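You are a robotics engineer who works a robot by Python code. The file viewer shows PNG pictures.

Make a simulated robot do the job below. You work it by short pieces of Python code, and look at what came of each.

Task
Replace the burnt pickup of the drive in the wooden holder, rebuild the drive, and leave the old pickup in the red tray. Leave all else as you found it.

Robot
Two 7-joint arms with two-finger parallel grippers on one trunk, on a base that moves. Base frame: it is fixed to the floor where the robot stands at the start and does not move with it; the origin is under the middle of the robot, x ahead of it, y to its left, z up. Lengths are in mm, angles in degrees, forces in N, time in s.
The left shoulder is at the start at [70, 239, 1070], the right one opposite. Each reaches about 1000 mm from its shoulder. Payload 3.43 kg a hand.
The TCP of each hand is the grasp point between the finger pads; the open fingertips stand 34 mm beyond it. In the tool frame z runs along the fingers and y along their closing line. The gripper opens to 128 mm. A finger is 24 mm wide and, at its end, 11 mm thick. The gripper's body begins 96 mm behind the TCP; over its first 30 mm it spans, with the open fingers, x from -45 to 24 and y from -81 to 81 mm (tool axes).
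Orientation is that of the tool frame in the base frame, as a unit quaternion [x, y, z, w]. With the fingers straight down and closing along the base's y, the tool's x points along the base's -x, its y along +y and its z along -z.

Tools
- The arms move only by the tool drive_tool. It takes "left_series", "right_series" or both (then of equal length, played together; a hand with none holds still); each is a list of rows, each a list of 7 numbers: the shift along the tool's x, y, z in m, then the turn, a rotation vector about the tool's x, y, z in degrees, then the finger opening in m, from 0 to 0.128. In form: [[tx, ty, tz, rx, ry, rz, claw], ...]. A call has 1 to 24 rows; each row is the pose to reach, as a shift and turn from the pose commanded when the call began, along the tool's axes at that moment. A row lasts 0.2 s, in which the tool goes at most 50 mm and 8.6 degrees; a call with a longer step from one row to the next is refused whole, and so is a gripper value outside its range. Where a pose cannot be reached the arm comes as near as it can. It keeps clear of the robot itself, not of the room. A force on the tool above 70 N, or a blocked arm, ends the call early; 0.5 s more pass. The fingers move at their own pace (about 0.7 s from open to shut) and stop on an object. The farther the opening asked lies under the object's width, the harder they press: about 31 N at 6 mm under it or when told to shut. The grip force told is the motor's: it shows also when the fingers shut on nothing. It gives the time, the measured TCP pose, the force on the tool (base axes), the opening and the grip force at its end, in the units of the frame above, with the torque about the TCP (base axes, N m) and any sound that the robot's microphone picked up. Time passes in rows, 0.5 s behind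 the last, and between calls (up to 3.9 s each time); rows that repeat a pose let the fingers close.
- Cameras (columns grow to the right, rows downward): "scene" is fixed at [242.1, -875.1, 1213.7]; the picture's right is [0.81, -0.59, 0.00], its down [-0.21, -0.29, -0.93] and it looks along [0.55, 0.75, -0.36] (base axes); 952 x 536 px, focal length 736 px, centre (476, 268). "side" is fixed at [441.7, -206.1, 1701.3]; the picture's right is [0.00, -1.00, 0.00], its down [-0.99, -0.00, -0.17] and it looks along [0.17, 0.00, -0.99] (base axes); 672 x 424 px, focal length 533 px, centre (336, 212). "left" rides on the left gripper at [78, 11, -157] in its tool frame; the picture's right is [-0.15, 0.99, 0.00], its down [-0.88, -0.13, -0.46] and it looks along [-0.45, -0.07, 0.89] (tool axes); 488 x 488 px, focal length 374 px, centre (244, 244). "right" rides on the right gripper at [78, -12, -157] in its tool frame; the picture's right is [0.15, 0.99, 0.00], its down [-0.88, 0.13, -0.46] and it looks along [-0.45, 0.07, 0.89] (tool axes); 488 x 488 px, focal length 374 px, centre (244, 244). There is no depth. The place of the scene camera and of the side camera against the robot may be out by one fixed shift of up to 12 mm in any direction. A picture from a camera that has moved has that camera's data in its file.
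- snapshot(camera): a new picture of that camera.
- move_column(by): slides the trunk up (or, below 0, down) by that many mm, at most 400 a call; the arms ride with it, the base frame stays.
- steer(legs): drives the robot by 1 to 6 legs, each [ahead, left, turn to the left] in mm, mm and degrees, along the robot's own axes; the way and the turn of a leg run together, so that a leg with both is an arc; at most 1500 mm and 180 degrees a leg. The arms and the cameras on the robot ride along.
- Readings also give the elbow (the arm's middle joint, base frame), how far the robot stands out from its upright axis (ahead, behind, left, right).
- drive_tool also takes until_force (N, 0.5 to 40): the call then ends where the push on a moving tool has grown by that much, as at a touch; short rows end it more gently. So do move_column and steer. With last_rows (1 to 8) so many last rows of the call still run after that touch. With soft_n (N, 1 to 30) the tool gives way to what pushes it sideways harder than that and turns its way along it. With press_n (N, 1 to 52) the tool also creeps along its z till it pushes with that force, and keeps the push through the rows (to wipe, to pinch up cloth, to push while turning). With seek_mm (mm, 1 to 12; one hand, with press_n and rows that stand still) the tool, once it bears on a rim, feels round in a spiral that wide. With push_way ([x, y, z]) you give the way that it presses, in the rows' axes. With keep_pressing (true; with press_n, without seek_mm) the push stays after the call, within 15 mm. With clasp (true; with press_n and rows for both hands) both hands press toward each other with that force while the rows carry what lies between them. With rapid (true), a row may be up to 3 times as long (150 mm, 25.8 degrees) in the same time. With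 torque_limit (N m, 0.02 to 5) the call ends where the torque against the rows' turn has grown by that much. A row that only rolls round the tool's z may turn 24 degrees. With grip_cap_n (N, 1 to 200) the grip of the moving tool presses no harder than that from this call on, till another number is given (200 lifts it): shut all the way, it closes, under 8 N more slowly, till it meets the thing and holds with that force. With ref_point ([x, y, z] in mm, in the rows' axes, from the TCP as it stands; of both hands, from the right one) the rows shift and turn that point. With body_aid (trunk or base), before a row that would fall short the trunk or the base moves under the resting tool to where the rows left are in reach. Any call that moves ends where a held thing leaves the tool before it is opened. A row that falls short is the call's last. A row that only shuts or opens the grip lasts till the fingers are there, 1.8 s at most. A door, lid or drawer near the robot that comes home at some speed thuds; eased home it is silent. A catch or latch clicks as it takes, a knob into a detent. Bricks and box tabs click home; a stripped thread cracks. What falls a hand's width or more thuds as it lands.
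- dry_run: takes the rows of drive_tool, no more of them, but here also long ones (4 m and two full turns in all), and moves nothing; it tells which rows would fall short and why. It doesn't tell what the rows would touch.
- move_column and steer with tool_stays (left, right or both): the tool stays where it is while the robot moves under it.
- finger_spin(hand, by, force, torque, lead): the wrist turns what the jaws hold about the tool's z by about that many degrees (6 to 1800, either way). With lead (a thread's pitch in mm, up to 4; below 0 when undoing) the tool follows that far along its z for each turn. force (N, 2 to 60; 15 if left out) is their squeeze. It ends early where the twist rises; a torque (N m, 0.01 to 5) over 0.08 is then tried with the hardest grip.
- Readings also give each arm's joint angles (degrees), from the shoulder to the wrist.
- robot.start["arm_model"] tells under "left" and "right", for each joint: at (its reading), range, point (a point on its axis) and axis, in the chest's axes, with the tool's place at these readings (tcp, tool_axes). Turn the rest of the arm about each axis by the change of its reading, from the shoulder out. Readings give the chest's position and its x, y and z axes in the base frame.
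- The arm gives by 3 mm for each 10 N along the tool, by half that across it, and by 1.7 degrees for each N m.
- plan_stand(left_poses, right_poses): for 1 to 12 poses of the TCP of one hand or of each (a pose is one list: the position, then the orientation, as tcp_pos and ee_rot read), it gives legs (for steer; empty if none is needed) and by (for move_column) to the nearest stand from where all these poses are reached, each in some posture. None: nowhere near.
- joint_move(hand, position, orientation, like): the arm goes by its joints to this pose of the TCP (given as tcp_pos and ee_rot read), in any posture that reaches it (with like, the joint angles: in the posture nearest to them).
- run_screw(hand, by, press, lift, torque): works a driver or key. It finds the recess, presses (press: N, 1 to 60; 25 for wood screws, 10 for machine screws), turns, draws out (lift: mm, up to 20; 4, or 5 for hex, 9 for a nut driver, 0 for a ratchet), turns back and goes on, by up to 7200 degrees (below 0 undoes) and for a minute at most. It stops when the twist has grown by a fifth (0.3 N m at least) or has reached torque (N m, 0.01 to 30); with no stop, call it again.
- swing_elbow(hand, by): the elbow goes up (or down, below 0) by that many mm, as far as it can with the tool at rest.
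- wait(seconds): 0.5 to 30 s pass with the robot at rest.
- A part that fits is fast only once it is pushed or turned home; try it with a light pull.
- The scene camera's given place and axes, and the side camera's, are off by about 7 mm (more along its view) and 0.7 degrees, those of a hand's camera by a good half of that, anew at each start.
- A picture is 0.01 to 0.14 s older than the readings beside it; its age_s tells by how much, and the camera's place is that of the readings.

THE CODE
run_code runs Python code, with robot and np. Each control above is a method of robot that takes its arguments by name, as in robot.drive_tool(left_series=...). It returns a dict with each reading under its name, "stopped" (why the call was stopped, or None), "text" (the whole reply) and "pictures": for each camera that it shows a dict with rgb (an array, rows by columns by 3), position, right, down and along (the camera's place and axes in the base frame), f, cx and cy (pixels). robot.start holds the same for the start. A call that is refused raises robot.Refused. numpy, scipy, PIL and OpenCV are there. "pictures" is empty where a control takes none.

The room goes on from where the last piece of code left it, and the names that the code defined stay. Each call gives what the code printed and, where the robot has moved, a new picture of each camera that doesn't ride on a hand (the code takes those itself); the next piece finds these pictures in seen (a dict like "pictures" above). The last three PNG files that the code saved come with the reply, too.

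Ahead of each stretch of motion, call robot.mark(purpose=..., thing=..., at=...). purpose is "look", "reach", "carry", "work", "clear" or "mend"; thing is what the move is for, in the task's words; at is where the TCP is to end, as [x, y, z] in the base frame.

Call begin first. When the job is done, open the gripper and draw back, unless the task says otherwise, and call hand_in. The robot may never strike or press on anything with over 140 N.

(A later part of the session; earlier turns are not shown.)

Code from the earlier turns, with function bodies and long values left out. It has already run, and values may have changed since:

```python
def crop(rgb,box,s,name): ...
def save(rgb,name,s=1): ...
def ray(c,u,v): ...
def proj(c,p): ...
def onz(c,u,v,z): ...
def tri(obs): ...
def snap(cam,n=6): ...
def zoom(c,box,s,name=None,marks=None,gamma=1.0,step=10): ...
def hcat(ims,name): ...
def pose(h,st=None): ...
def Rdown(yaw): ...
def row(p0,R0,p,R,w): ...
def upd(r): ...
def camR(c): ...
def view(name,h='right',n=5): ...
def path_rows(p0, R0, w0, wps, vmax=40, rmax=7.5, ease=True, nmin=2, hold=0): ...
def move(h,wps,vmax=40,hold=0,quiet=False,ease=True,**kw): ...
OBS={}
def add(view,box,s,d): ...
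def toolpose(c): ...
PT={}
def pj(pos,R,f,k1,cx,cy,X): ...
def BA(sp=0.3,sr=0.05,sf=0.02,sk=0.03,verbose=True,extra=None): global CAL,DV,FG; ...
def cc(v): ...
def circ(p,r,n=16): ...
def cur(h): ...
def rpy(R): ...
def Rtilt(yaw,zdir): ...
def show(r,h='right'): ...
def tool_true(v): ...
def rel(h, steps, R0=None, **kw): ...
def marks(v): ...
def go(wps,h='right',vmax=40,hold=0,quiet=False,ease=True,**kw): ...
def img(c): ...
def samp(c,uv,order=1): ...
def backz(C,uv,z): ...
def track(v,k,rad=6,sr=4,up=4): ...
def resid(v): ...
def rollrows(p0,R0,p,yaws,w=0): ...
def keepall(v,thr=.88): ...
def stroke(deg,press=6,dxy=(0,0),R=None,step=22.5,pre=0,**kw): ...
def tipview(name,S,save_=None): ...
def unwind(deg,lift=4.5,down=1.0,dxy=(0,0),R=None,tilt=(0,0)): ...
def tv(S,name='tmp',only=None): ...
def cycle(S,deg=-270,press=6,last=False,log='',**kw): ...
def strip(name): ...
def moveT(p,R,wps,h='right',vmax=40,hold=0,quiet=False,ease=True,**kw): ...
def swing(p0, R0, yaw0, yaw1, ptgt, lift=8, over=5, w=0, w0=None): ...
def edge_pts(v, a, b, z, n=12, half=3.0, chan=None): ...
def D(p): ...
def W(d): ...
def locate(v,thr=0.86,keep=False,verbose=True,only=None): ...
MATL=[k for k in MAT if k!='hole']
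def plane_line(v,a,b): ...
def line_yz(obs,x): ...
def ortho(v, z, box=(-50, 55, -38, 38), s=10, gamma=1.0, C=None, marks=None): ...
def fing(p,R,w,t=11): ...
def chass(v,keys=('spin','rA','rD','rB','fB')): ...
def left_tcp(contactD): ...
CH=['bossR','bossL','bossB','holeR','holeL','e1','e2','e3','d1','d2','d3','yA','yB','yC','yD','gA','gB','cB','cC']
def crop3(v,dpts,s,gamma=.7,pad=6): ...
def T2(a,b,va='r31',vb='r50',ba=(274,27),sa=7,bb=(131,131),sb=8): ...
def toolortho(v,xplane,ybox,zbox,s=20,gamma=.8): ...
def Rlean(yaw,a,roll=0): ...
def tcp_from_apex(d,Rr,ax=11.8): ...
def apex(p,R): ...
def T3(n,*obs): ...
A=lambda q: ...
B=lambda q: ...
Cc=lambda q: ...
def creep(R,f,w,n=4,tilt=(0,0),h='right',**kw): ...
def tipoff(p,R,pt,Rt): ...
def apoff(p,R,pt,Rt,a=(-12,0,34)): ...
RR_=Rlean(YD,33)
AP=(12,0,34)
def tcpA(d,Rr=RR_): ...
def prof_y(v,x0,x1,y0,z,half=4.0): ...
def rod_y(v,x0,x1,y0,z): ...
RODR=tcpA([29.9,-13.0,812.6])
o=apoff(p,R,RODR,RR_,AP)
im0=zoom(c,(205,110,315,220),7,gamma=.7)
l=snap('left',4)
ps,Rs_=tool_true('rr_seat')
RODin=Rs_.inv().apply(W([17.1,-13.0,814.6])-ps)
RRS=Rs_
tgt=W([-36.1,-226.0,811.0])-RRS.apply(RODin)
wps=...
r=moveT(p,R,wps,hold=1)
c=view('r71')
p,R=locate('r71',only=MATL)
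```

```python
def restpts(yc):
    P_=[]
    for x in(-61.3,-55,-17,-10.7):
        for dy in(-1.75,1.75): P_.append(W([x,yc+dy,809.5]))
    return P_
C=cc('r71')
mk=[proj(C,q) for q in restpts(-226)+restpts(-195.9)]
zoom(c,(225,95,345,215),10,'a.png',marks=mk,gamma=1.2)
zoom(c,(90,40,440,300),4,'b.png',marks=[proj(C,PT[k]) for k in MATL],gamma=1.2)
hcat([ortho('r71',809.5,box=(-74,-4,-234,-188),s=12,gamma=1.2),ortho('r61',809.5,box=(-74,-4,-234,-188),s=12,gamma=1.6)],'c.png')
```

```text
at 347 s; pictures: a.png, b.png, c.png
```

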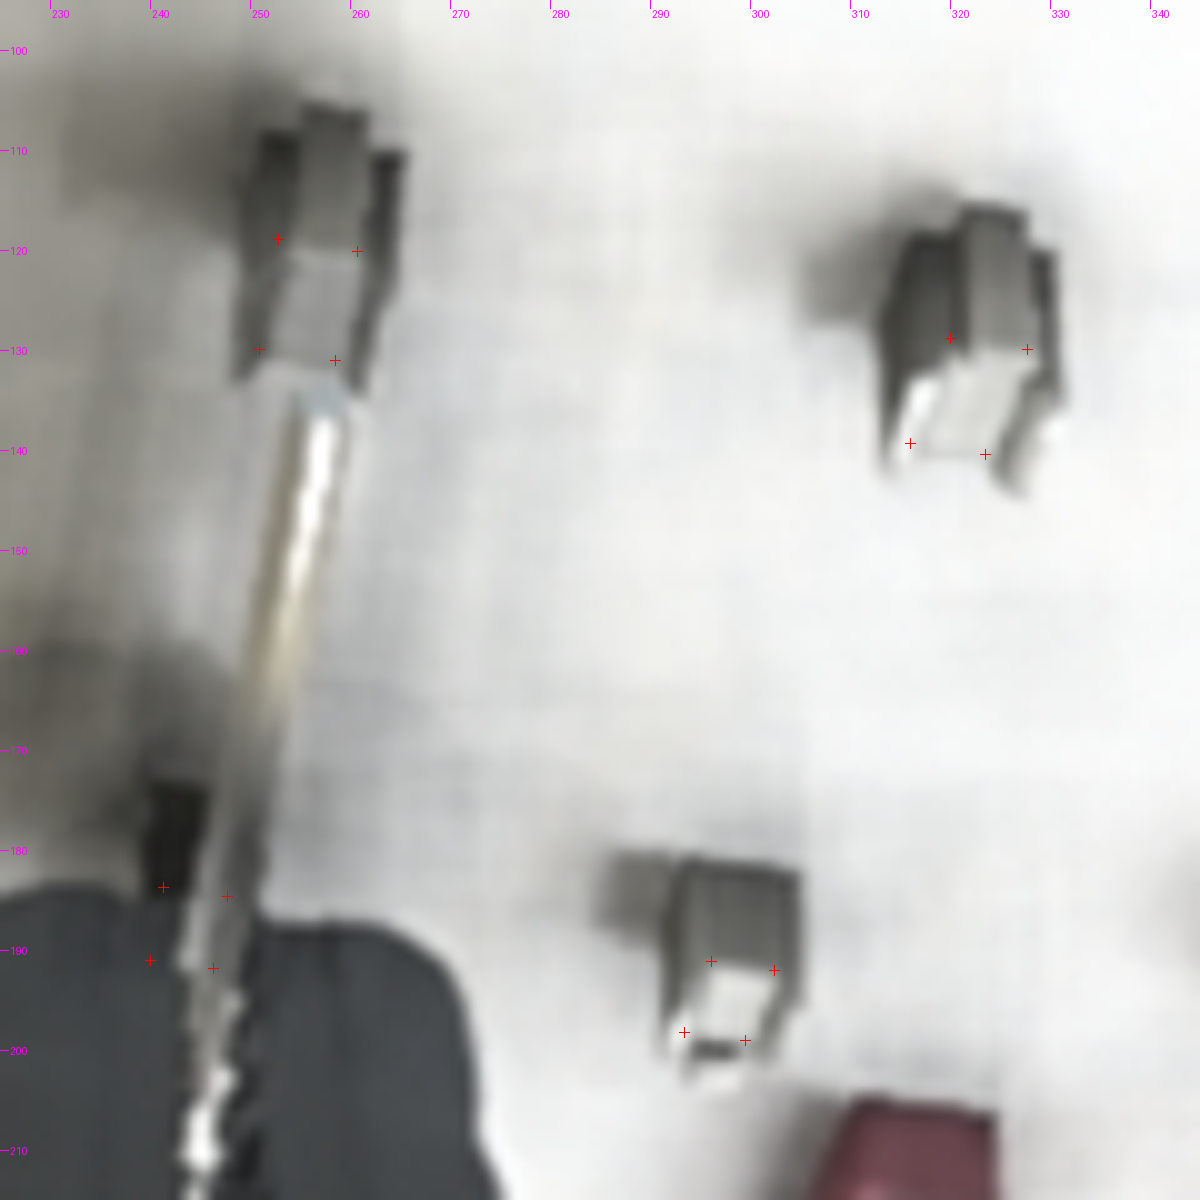

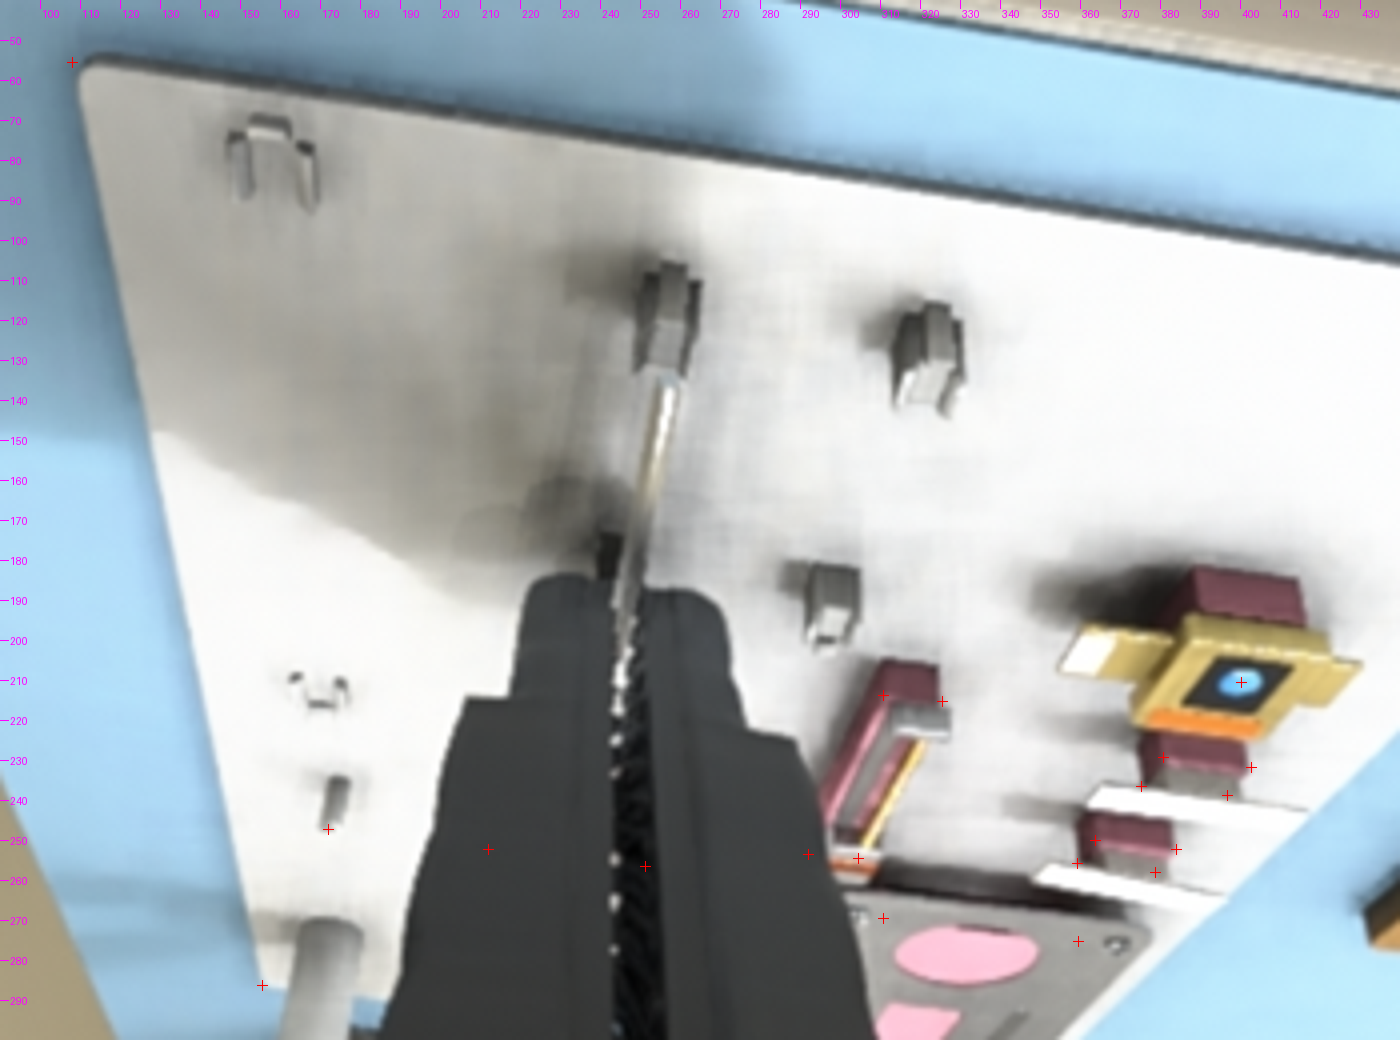

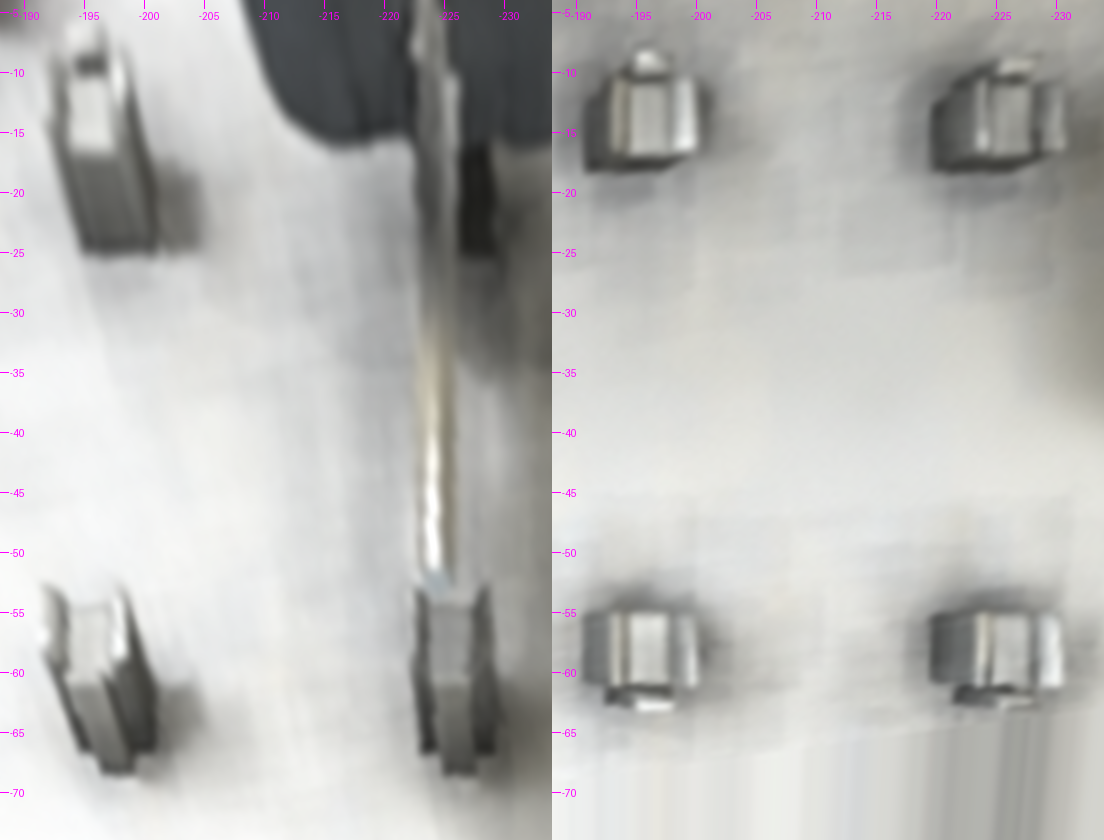

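```python
def newlm(v,d):
    C=cc(v)
    for k,(u,w,z) in d.items():
        PT[k]=onz(C,u,w,z); OBS[k]={v:(u,w)}
    return list(d)
RESTL=newlm('r71',dict(xA1=(324,117,801.5),xA2=(298,191.5,809.5),xB1=(258,106,801.5),xC=(157,72,803),xD=(170,213,803),xE=(389,182,801.5),xF=(415,184.5,801.5),xG=(311,205,801.5),xH=(324,206,801.5),xI=(110,55,801.5),xJ=(174,235,801.5),xK=(304,183,801.5)))+['lens']
tgt=W([-35.8,-225.6,811.0])-RRS.apply(RODin)
o=apoff(p,R,tgt,RRS,RODin); print(o)
r=creep(R,3,0,n=4,tilt=(-o[0]/4.5,-o[1]/4.5))
c=view('r72'); p,R=locate('r72',only=RESTL); o=apoff(p,R,tgt,RRS,RODin); print('off',o)
zoom(c,(225,95,345,215),8,'a.png',gamma=1.2)
```

```text
[0.59 0.6  6.49]
t 348.5 pos [ 519.02 -488.88  844.57] rpy [  0.08 -32.63  -4.91] F [-0.4, 0.3, 0.6] T [0.04, 0.0, -0.01] w 2.1 gf 13.5 stopped None
    ["right joints allow a turn about the tool's z of: [300.0, -40.0]"]
r72 n 13 med 0.17 dv [ 0.65 -0.66  0.24  0.04 -0.01  0.07] TCP [ 519.69 -489.29  844.84] D [ -32.03 -225.8   844.84] rpy [  0.13 -32.63  -4.87] out []
off [-0.51 -0.11  1.45]
at 349 s; pictures: scene, side, a.png
```

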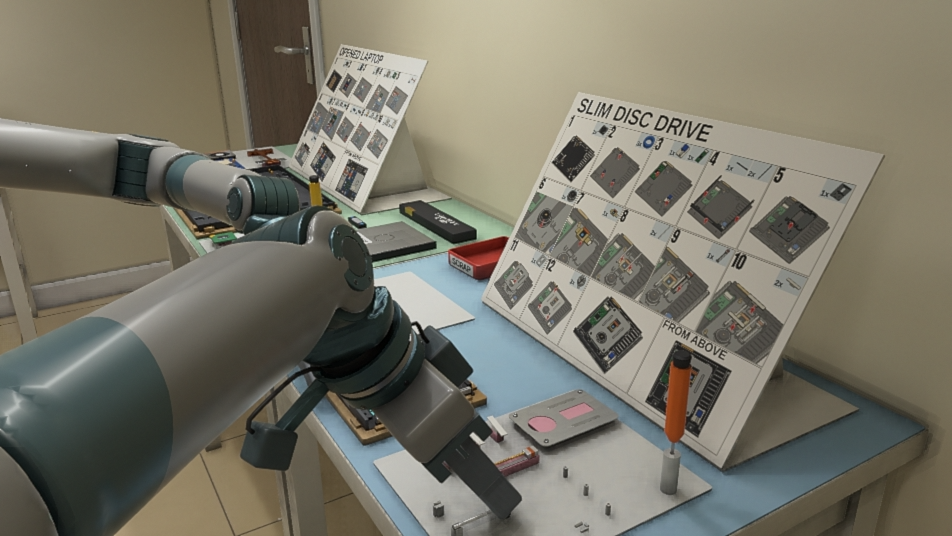

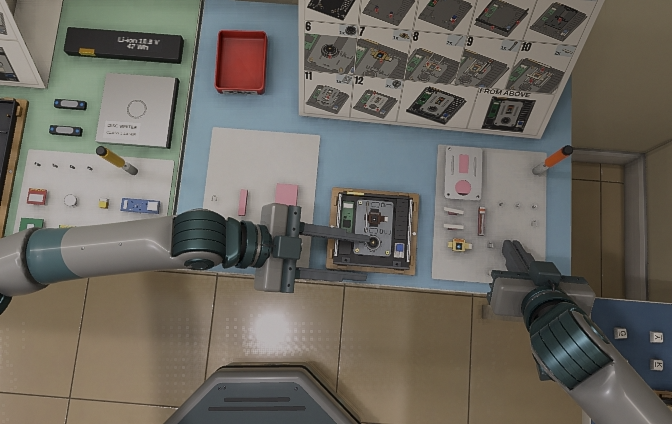

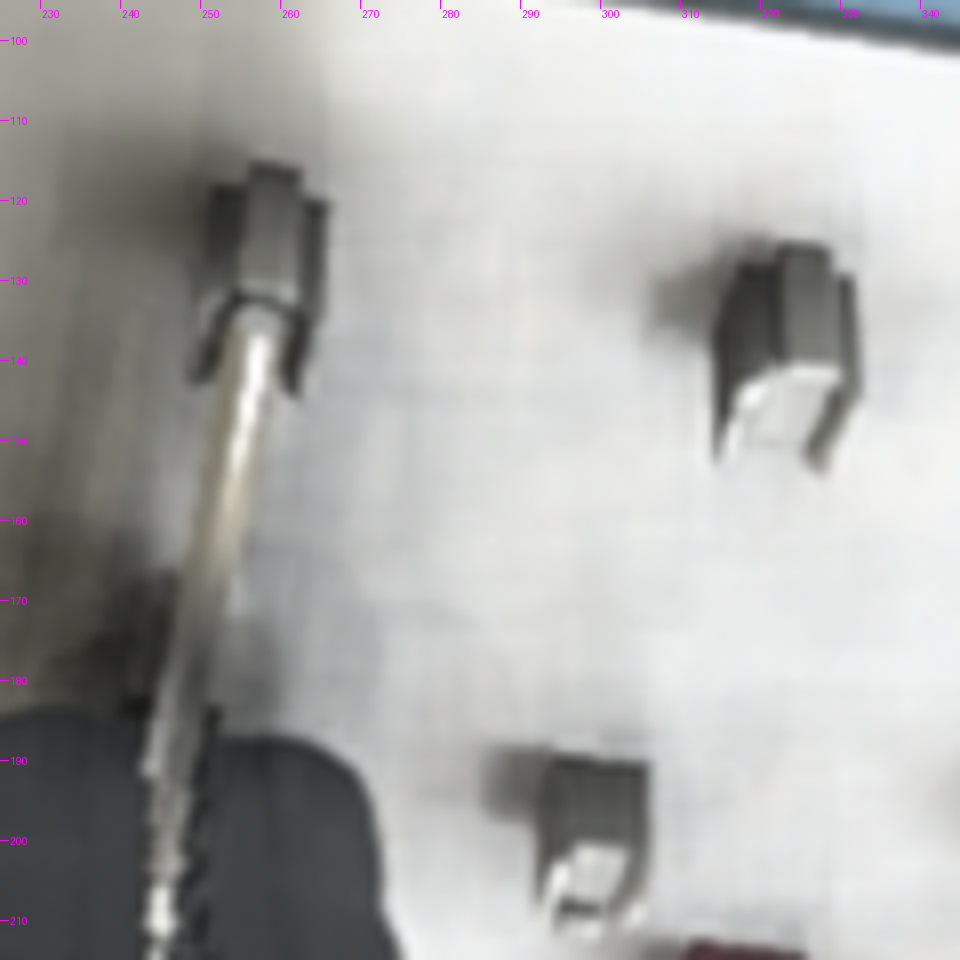

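```python
r=creep(R,2,0,n=4,tilt=(0.42,0.06))
c=view('rr_pad'); p,R=locate('rr_pad',only=RESTL); o=apoff(p,R,tgt,RRS,RODin); print('off',o)
zoom(c,(225,95,345,215),8,'a.png',gamma=1.2)
```

```text
t 349.5 pos [ 520.08 -488.51  843.85] rpy [  0.26 -32.64  -4.96] F [-0.8, 1.4, 3.0] T [0.01, 0.0, -0.02] w 2.1 gf 13.7 stopped None
    ["right joints allow a turn about the tool's z of: [300.0, -40.0]"]
rr_pad n 12 med 0.19 dv [ 0.06 -1.05 -0.14 -0.01 -0.02  0.08] TCP [ 520.18 -489.38  843.78] D [ -31.54 -225.85  843.78] rpy [  0.25 -32.67  -4.88] out []
off [ 0.   -0.11  0.39]
at 350 s; pictures: scene, side, a.png
```

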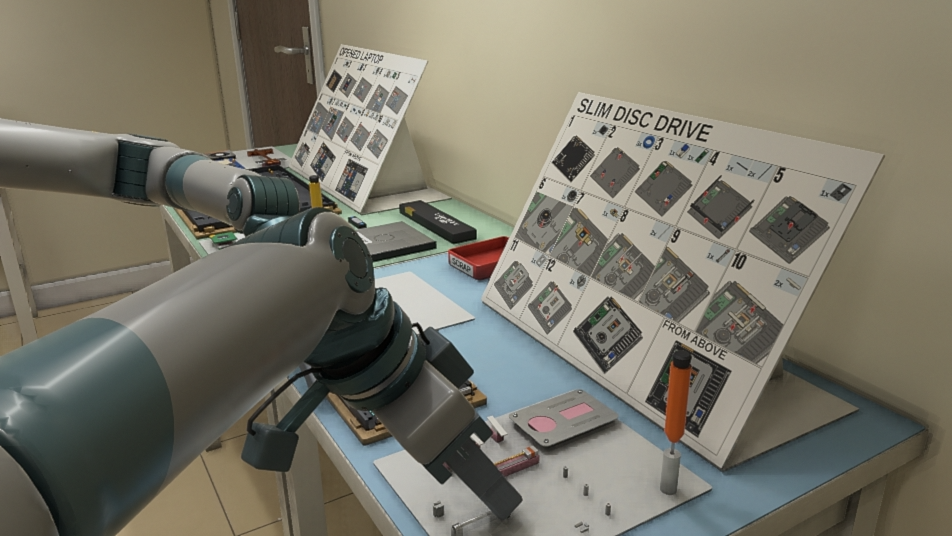

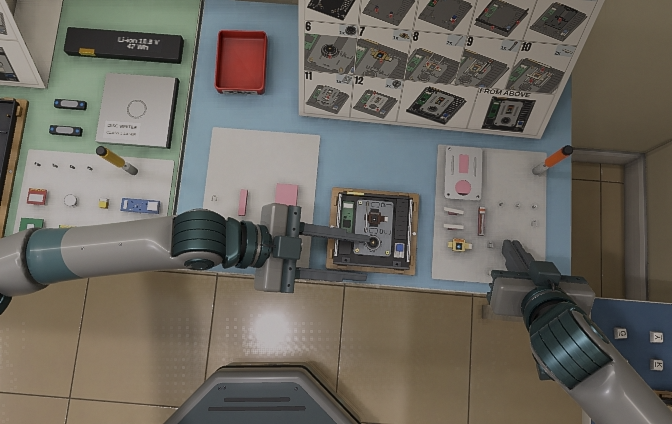

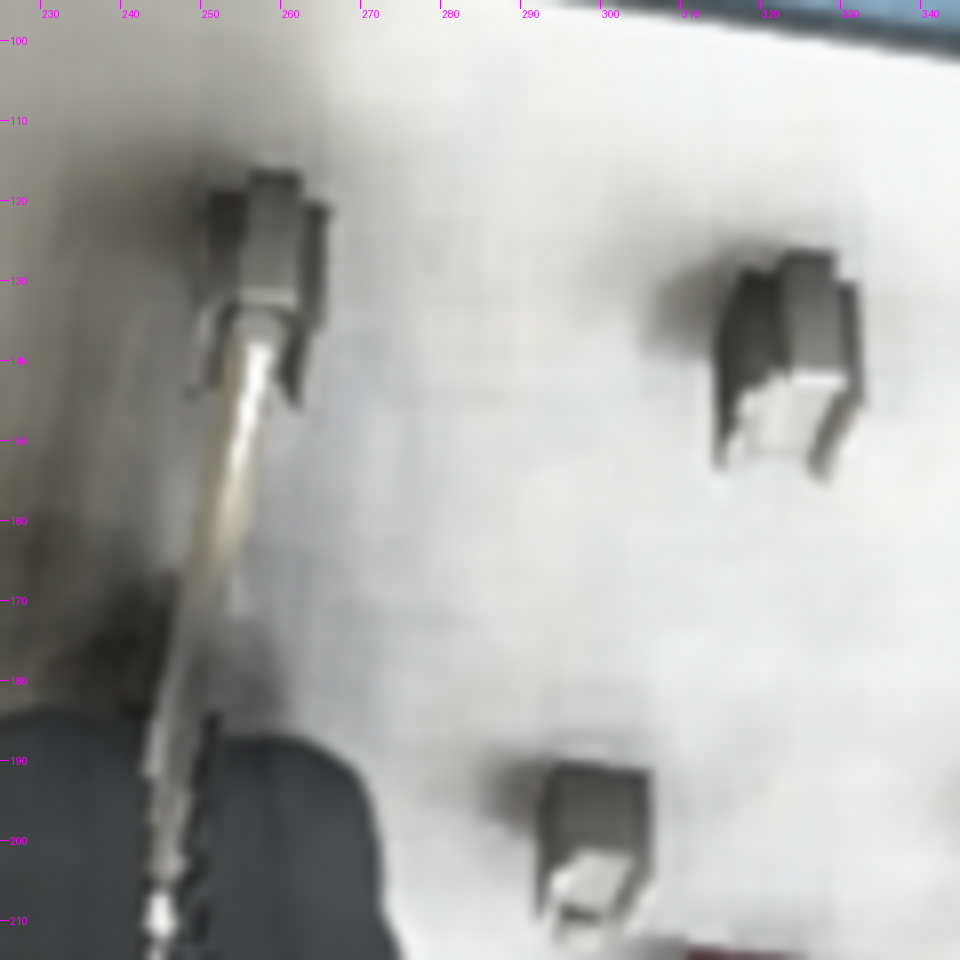

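```python
robot.mark(purpose='clear',thing='right guide rod',at=list(p+[0,0,12]))
r=rel('right',[([0,0,0],9)]*2,R0=R)
c=view('rr_rel',n=3); p,R=locate('rr_rel',only=RESTL)
zoom(c,(225,95,345,215),6,'a.png',gamma=1.2)
RODL=tcpA([30.2,13.0,812.6]); hov=RODL+[0,0,7]
robot.mark(purpose='reach',thing='left guide rod',at=list(RODL))
wps=[(p+[0,0,10],RR_,9,8),(p+[5,25,24],RR_,9),(hov+[0,-25,13],RR_,9),(hov+[0,0,5],RR_,9,18),(hov,RR_,9,4)]
t_=robot.dry_run(right_series=path_rows(p,R,9,wps,hold=1))['text']; print(t_)
if 'every row' in t_:
    r=moveT(p,R,wps,hold=1); print(r['left_ft_force'])
    c=view('r73'); p,R=locate('r73',only=CH); print('off',apoff(p,R,RODL,RR_,AP))
    print([rod_y('r73',x0,x1,12.9,814.6) for x0,x1 in((12,20),(26,33))])
    zoom(c,(130,60,380,260),5,'b.png',gamma=.7,marks=[proj(cc('r73'),PT[k]) for k in CH])
```

```text
t 350.3 pos [ 520.74 -490.08  842.2 ] rpy [  0.16 -32.63  -4.95] F [-0.3, 0.5, -0.2] T [-0.01, 0.04, -0.01] w 8.5 gf 0.0 stopped None
    ["right joints allow a turn about the tool's z of: [300.0, -40.0]"]
rr_rel n 13 med 0.19 dv [ 0.08  0.51 -0.    0.06 -0.01  0.14] TCP [ 520.83 -489.1   842.22] D [ -30.9  -225.51  842.22] rpy [  0.24 -32.64  -4.86] out []
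every row is in reach
t 353.0 pos [ 593.22 -255.82  854.54] rpy [ -0.07 -33.08  -4.71] F [-0.3, -1.0, 0.6] T [0.01, 0.0, 0.02] w 8.5 gf 0.0 stopped None
    ["right joints allow a turn about the tool's z of: [290.0, -80.0]"]
[0.5, -0.5, 23.9]
locate: too few ['yC']
off [-0.09  0.01  6.9 ]
[(np.float64(12.08), np.float64(3.15)), (np.float64(12.2), np.float64(3.1))]
at 353 s; pictures: scene, side, a.png, b.png
```

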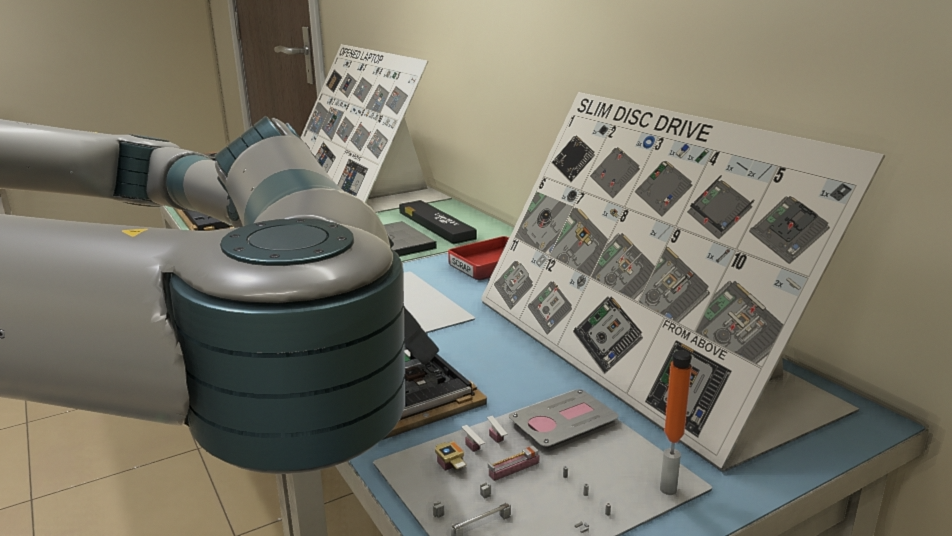

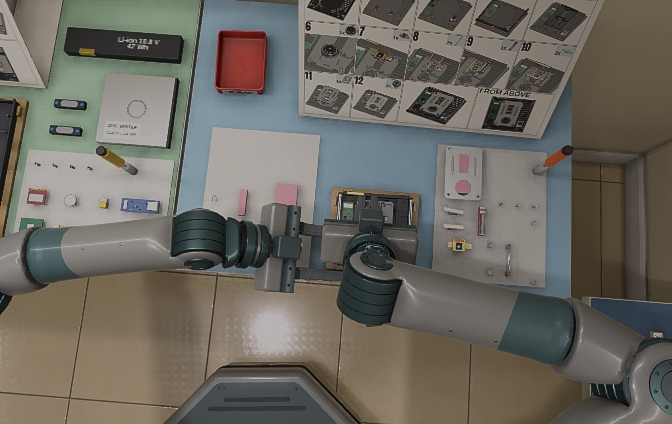

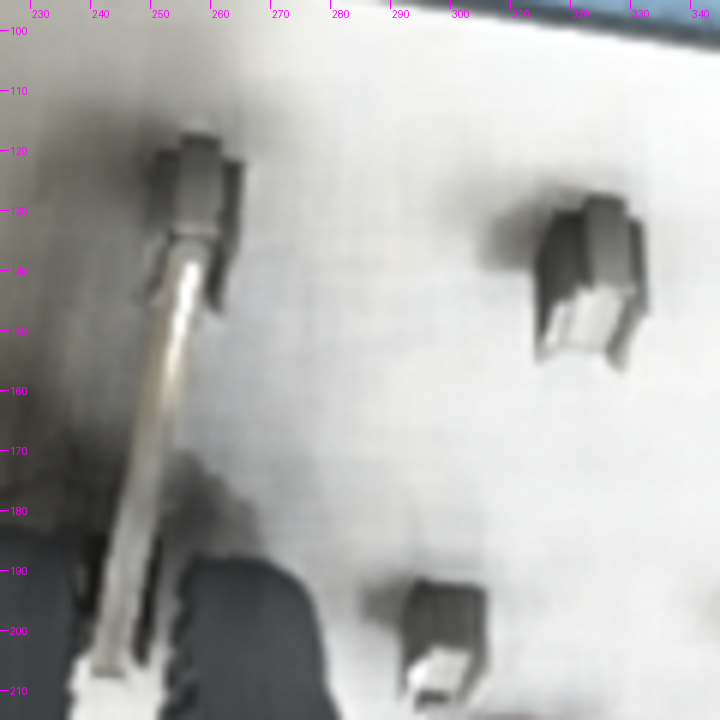

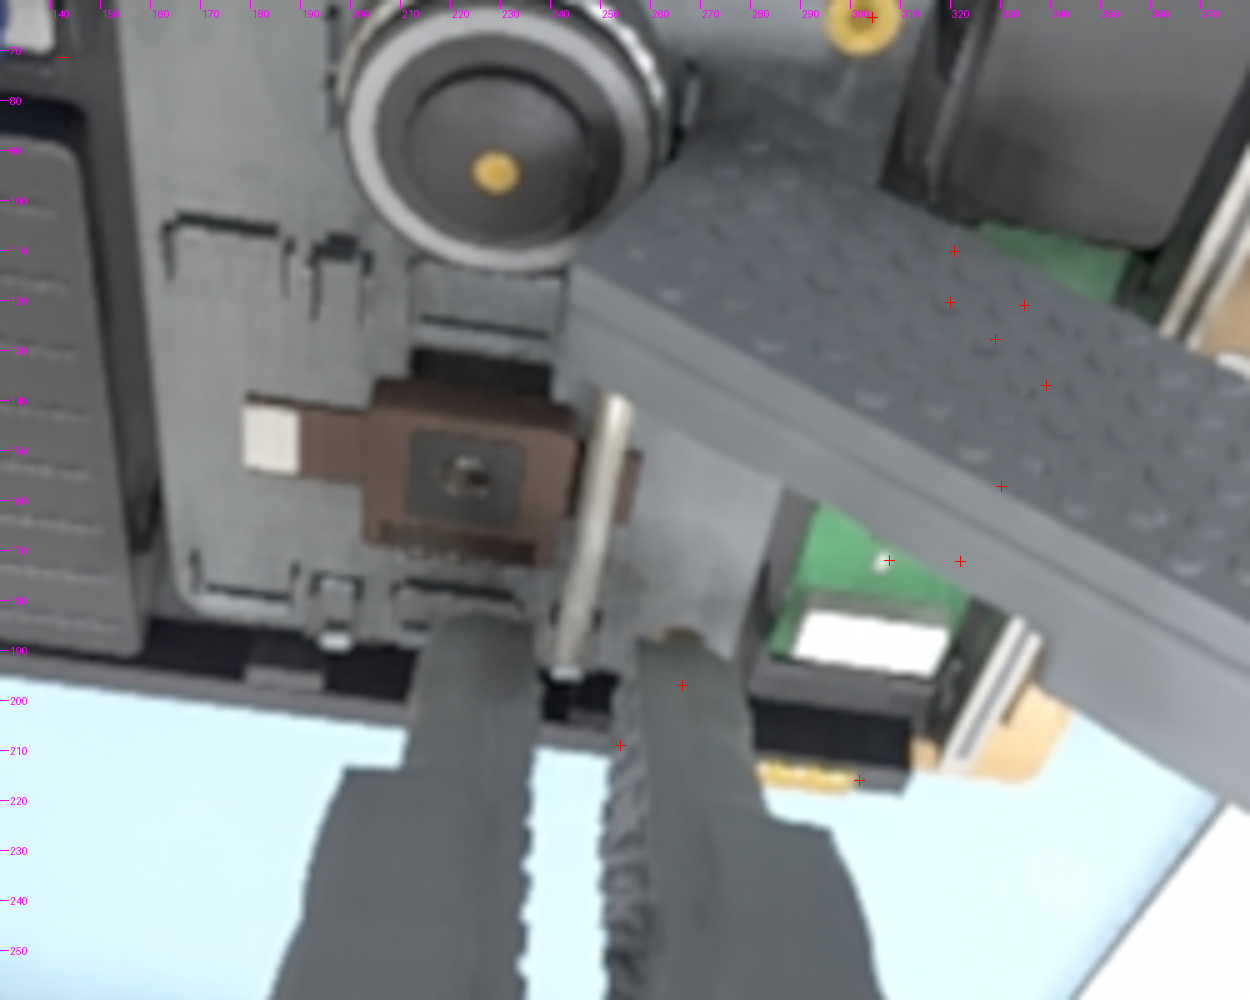

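```python
def pinlm(v,keys):
    C=cc(v); out=[]
    for k in keys:
        uv=proj(C,PT[k]); n=k+'_'+v
        if 8<uv[0]<480 and 8<uv[1]<300: PT[n]=PT[k].copy(); OBS[n]={v:tuple(uv)}; out.append(n)
    return out
LEAN=pinlm('r68',['bossR','bossL','bossB','yC','yD','yA','yB','cB','gB','gA','holeR'])
LEAN+=newlm('r68',dict(zspin=(298.4,105.8,822.1),zr1=(228,114.3,812.5),zr2=(247,117,812.5),zc1=(259.5,119,812.5),zw1=(337.5,198,813.5),zw2=(368.5,193,813.5),zk1=(208,101,813),zk2=(206,198,813),zt1=(291,210.5,818.2)))
p,R=locate('r73',only=LEAN); print('off',apoff(p,R,RODL,RR_,AP))
print([rod_y('r73',x0,x1,12.9,814.6) for x0,x1 in((12,20),(26,33))])
for v in('r69','rr_seat','r70'): locate(v,only=LEAN)
hcat([ortho('r73',816.3,box=(-14,50,-26,30),s=12,gamma=.8),ortho('r68',816.3,box=(-14,50,-26,30),s=12,gamma=.8)],'a.png')
```

```text
r73 n 11 med 0.3 dv [ 0.4   0.51 -0.33 -0.01  0.01  0.02] TCP [ 593.62 -255.27  854.19] D [ 21.96  13.6  854.19] rpy [ -0.07 -33.07  -4.69] out ['zk1', 'zt1']
off [0.26 0.58 6.55]
[(np.float64(12.63), np.float64(3.15)), (np.float64(12.73), np.float64(3.05))]
r69 n 16 med 0.11 dv [-0.61 -0.26 -0.18  0.    0.01  0.07] TCP [ 590.8  -282.23  847.12] D [ 21.42 -13.5  847.12] rpy [  0.16 -32.48  -4.81] out ['zt1']
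rr_seat n 16 med 0.09 dv [-0.64 -0.28 -0.32  0.01 -0.01  0.08] TCP [ 590.93 -281.86  846.87] D [ 21.52 -13.11 846.87] rpy [  0.13 -32.59  -4.81] out []
r70 n 17 med 0.13 dv [ 0.75 -0.   -0.93 -0.02  0.03  0.09] TCP [ 592.34 -282.    853.63] D [ 22.93 -13.13 853.63] rpy [  0.09 -32.66  -4.78] out []
at 353 s; pictures: a.png
```

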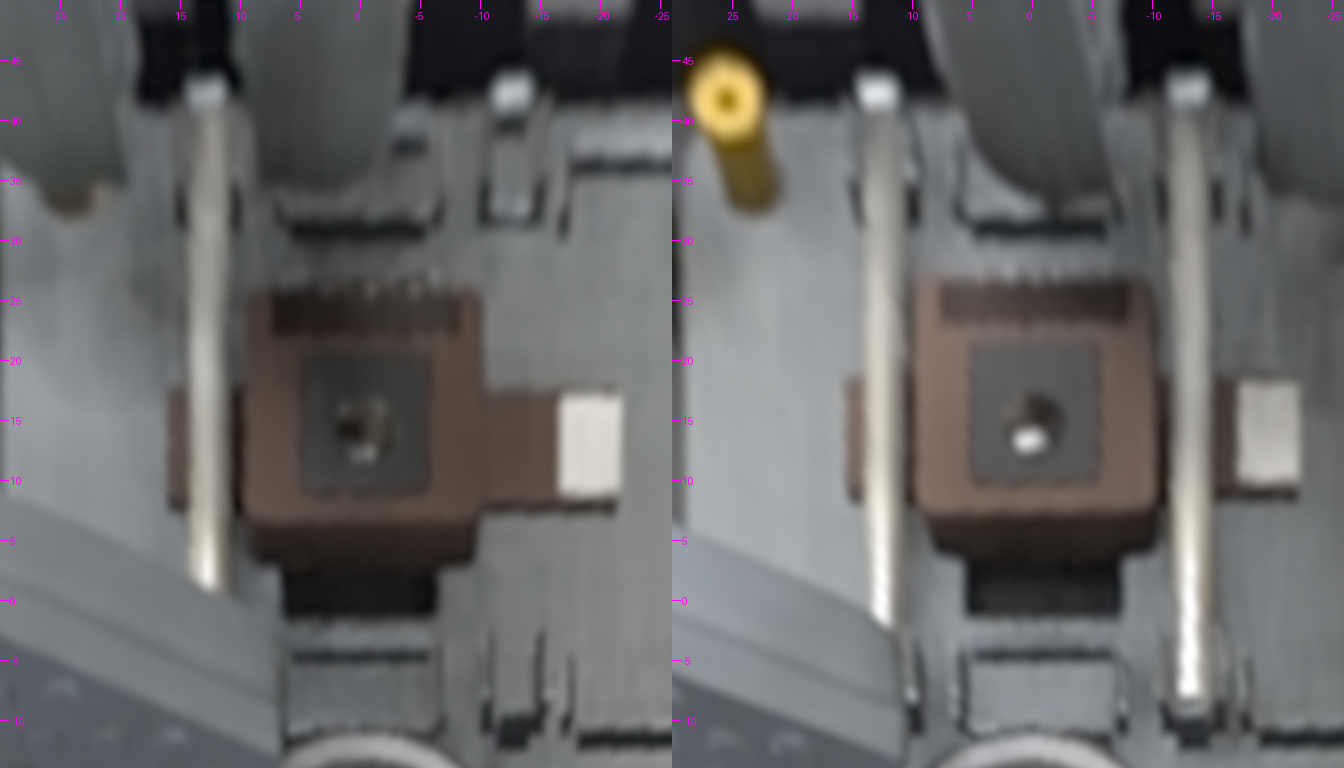

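```python
RODL=tcpA([30.0,12.72,812.6]); o=apoff(p,R,RODL,RR_,AP)
r=creep(R,3,9,n=5,tilt=(-(o[0]-.3)/o[2],-(o[1]+.1)/o[2]))
c=view('r74'); p,R=locate('r74',only=LEAN); o=apoff(p,R,RODL,RR_,AP); print('off',o)
im0=zoom(c,(195,110,305,220),7,gamma=.7)
if o[2]<0.7 and abs(o[1])<0.6:
    r=rel('right',[([0,0,0],0)]*4,R0=R,grip_cap_n=12)
    c=view('rl_seat'); p,R=locate('rl_seat',only=LEAN); print('off',apoff(p,R,RODL,RR_,AP),r.get('right_mean force'))
    im0=zoom(c,(195,110,305,220),7,gamma=.7)
    if r['right_grip_width']>0.8 and abs(r['right_torque'][2])<.12:
        robot.mark(purpose='work',thing='left guide rod',at=list(p+[0,0,6]))
        r=rel('right',[([0,0,z],0) for z in (2,4,6)],R0=R,until_force=7)
        c=view('r75'); p,R=locate('r75',only=LEAN); print('off',apoff(p,R,RODL,RR_,AP))
l=snap('left',4)
hcat([im0,zoom(c,(195,110,305,220),7,gamma=.7)],'a.png'); zoom(l['f32'][::-1,::-1],(55,260,195,340),9,'b.png',gamma=.7)
```

```text
t 354.4 pos [ 591.9  -257.72  848.98] rpy [ -0.14 -33.14  -4.75] F [0.1, 0.0, -0.6] T [0.0, 0.03, 0.01] w 8.5 gf 0.1 stopped None
    ["right joints allow a turn about the tool's z of: [290.0, -80.0]"]
r74 n 15 med 0.24 dv [ 0.97  0.81  0.11 -0.04  0.02  0.05] TCP [ 592.85 -256.85  849.05] D [ 21.33  11.97 849.05] rpy [ -0.19 -33.12  -4.68] out ['yD_r68']
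off [-0.14 -0.83  1.42]
at 354 s; pictures: scene, side, a.png, b.png
```

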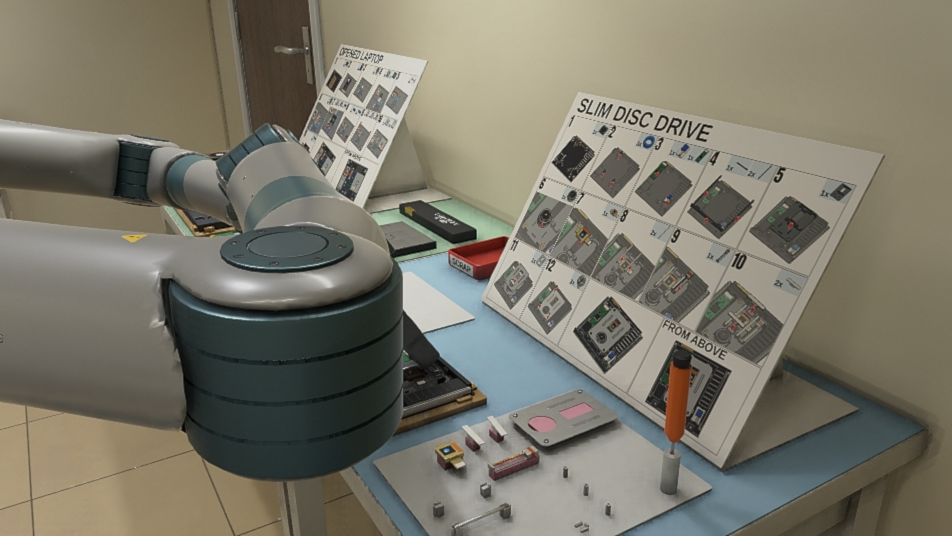

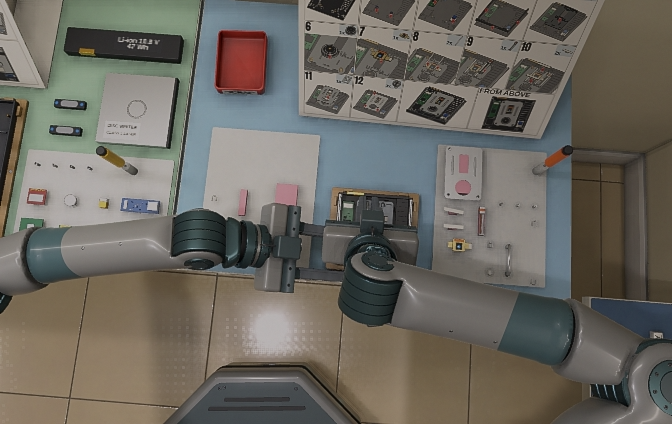

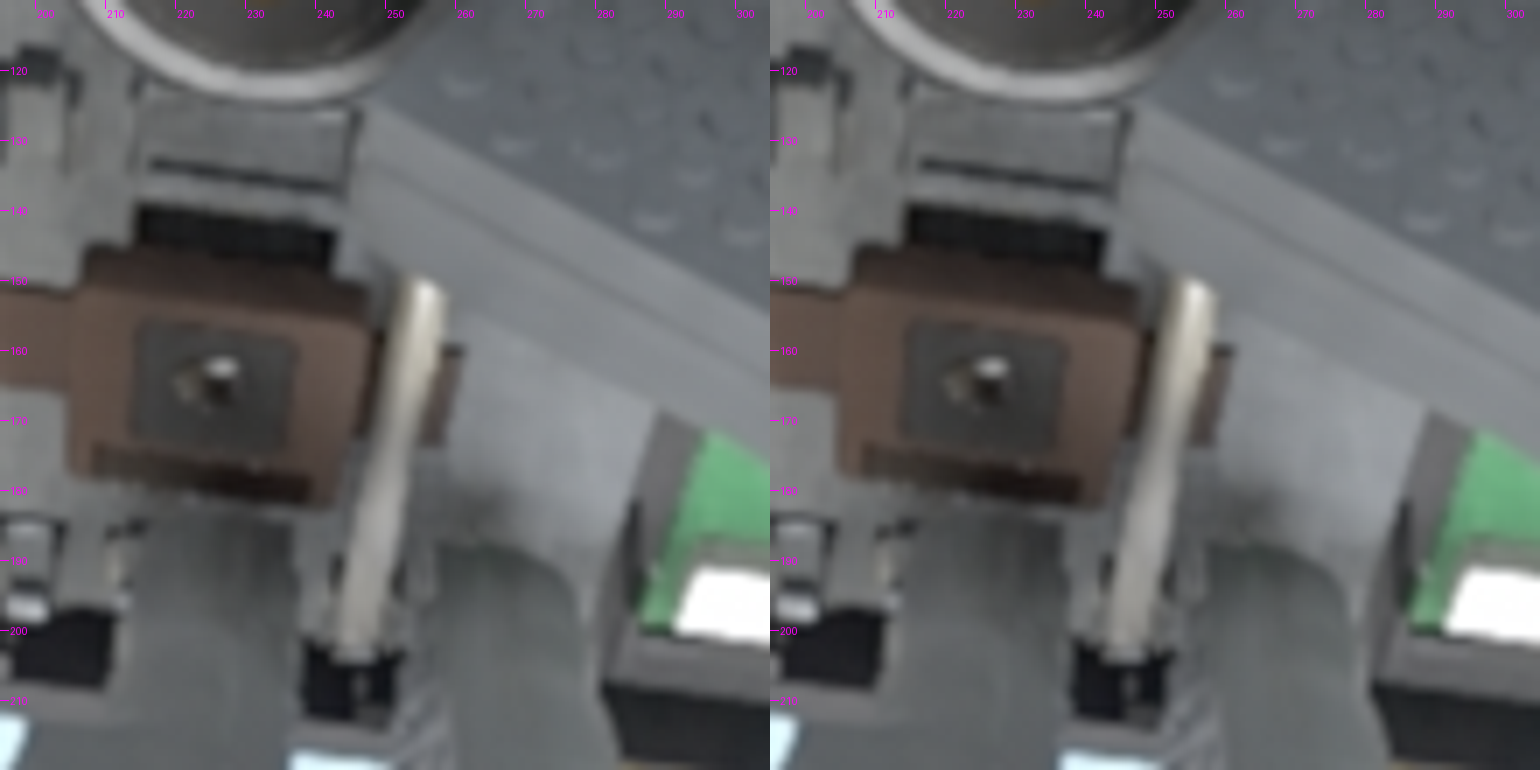

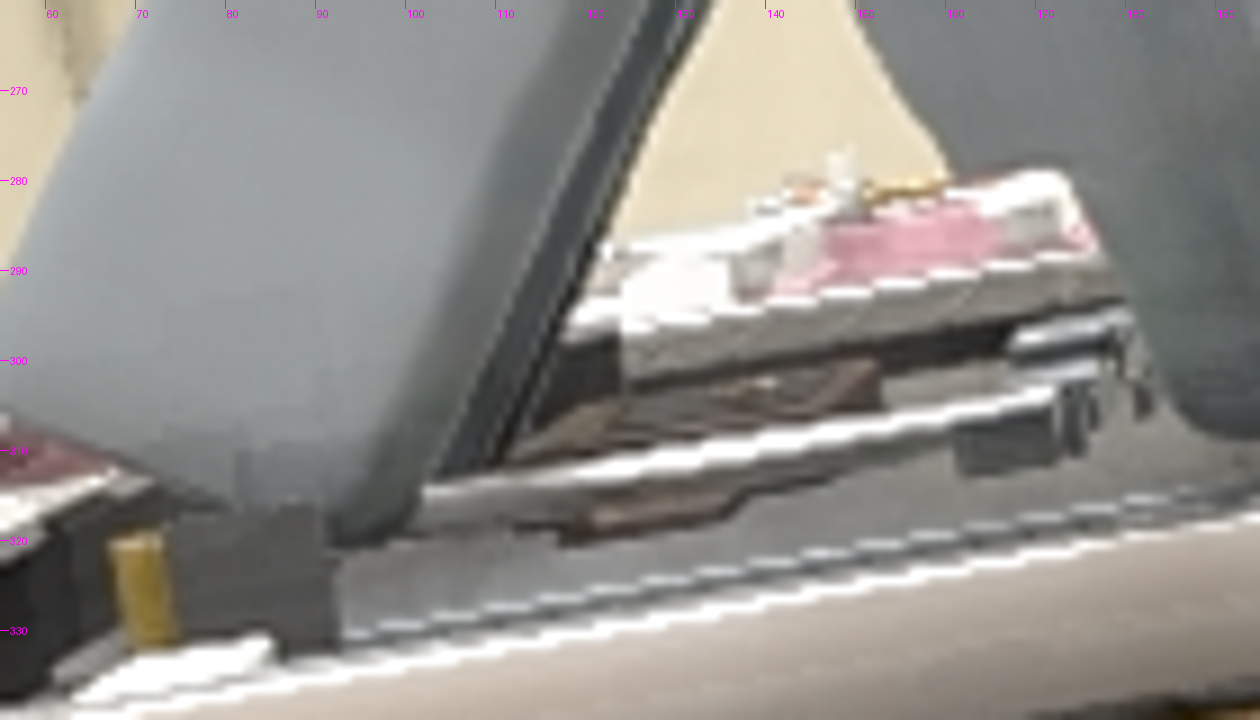

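```python
r=creep(R,2.5,9,n=4,tilt=(-0.05,0.55))
c=view('r74'); p,R=locate('r74',only=LEAN); o=apoff(p,R,RODL,RR_,AP); print('off',o)
im0=zoom(c,(195,110,305,220),7,gamma=.7)
if o[2]<0.7 and abs(o[1])<0.6:
    r=rel('right',[([0,0,0],0)]*4,R0=R,grip_cap_n=12)
    c=view('rl_seat'); p,R=locate('rl_seat',only=LEAN); print('off',apoff(p,R,RODL,RR_,AP),r.get('right_mean force'))
    im0=zoom(c,(195,110,305,220),7,gamma=.7)
    if r['right_grip_width']>0.8 and abs(r['right_torque'][2])<.12:
        robot.mark(purpose='work',thing='left guide rod',at=list(p+[0,0,6]))
        r=rel('right',[([0,0,z],0) for z in (2,4,6)],R0=R,until_force=7)
        c=view('r75'); p,R=locate('r75',only=LEAN); print('off',apoff(p,R,RODL,RR_,AP))
l=snap('left',4)
hcat([im0,zoom(c,(195,110,305,220),7,gamma=.7)],'a.png'); zoom(l['f32'][::-1,::-1],(55,260,195,340),9,'b.png',gamma=.7)
```

```text
t 355.3 pos [ 592.27 -254.05  845.83] rpy [ -0.09 -33.11  -4.74] F [-0.6, -2.3, 2.9] T [-0.03, -0.03, -0.04] w 8.0 gf 0.1 stopped None
    ["right joints allow a turn about the tool's z of: [290.0, -80.0]"]
r74 n 10 med 0.19 dv [-0.01 -1.3   1.32 -0.04 -0.01  0.03] TCP [ 592.28 -255.34  847.17] D [ 20.63  13.43 847.17] rpy [ -0.14 -33.12  -4.68] out ['zk1']
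off [-0.84  0.65 -0.47]
at 355 s; pictures: scene, side, a.png, b.png
```

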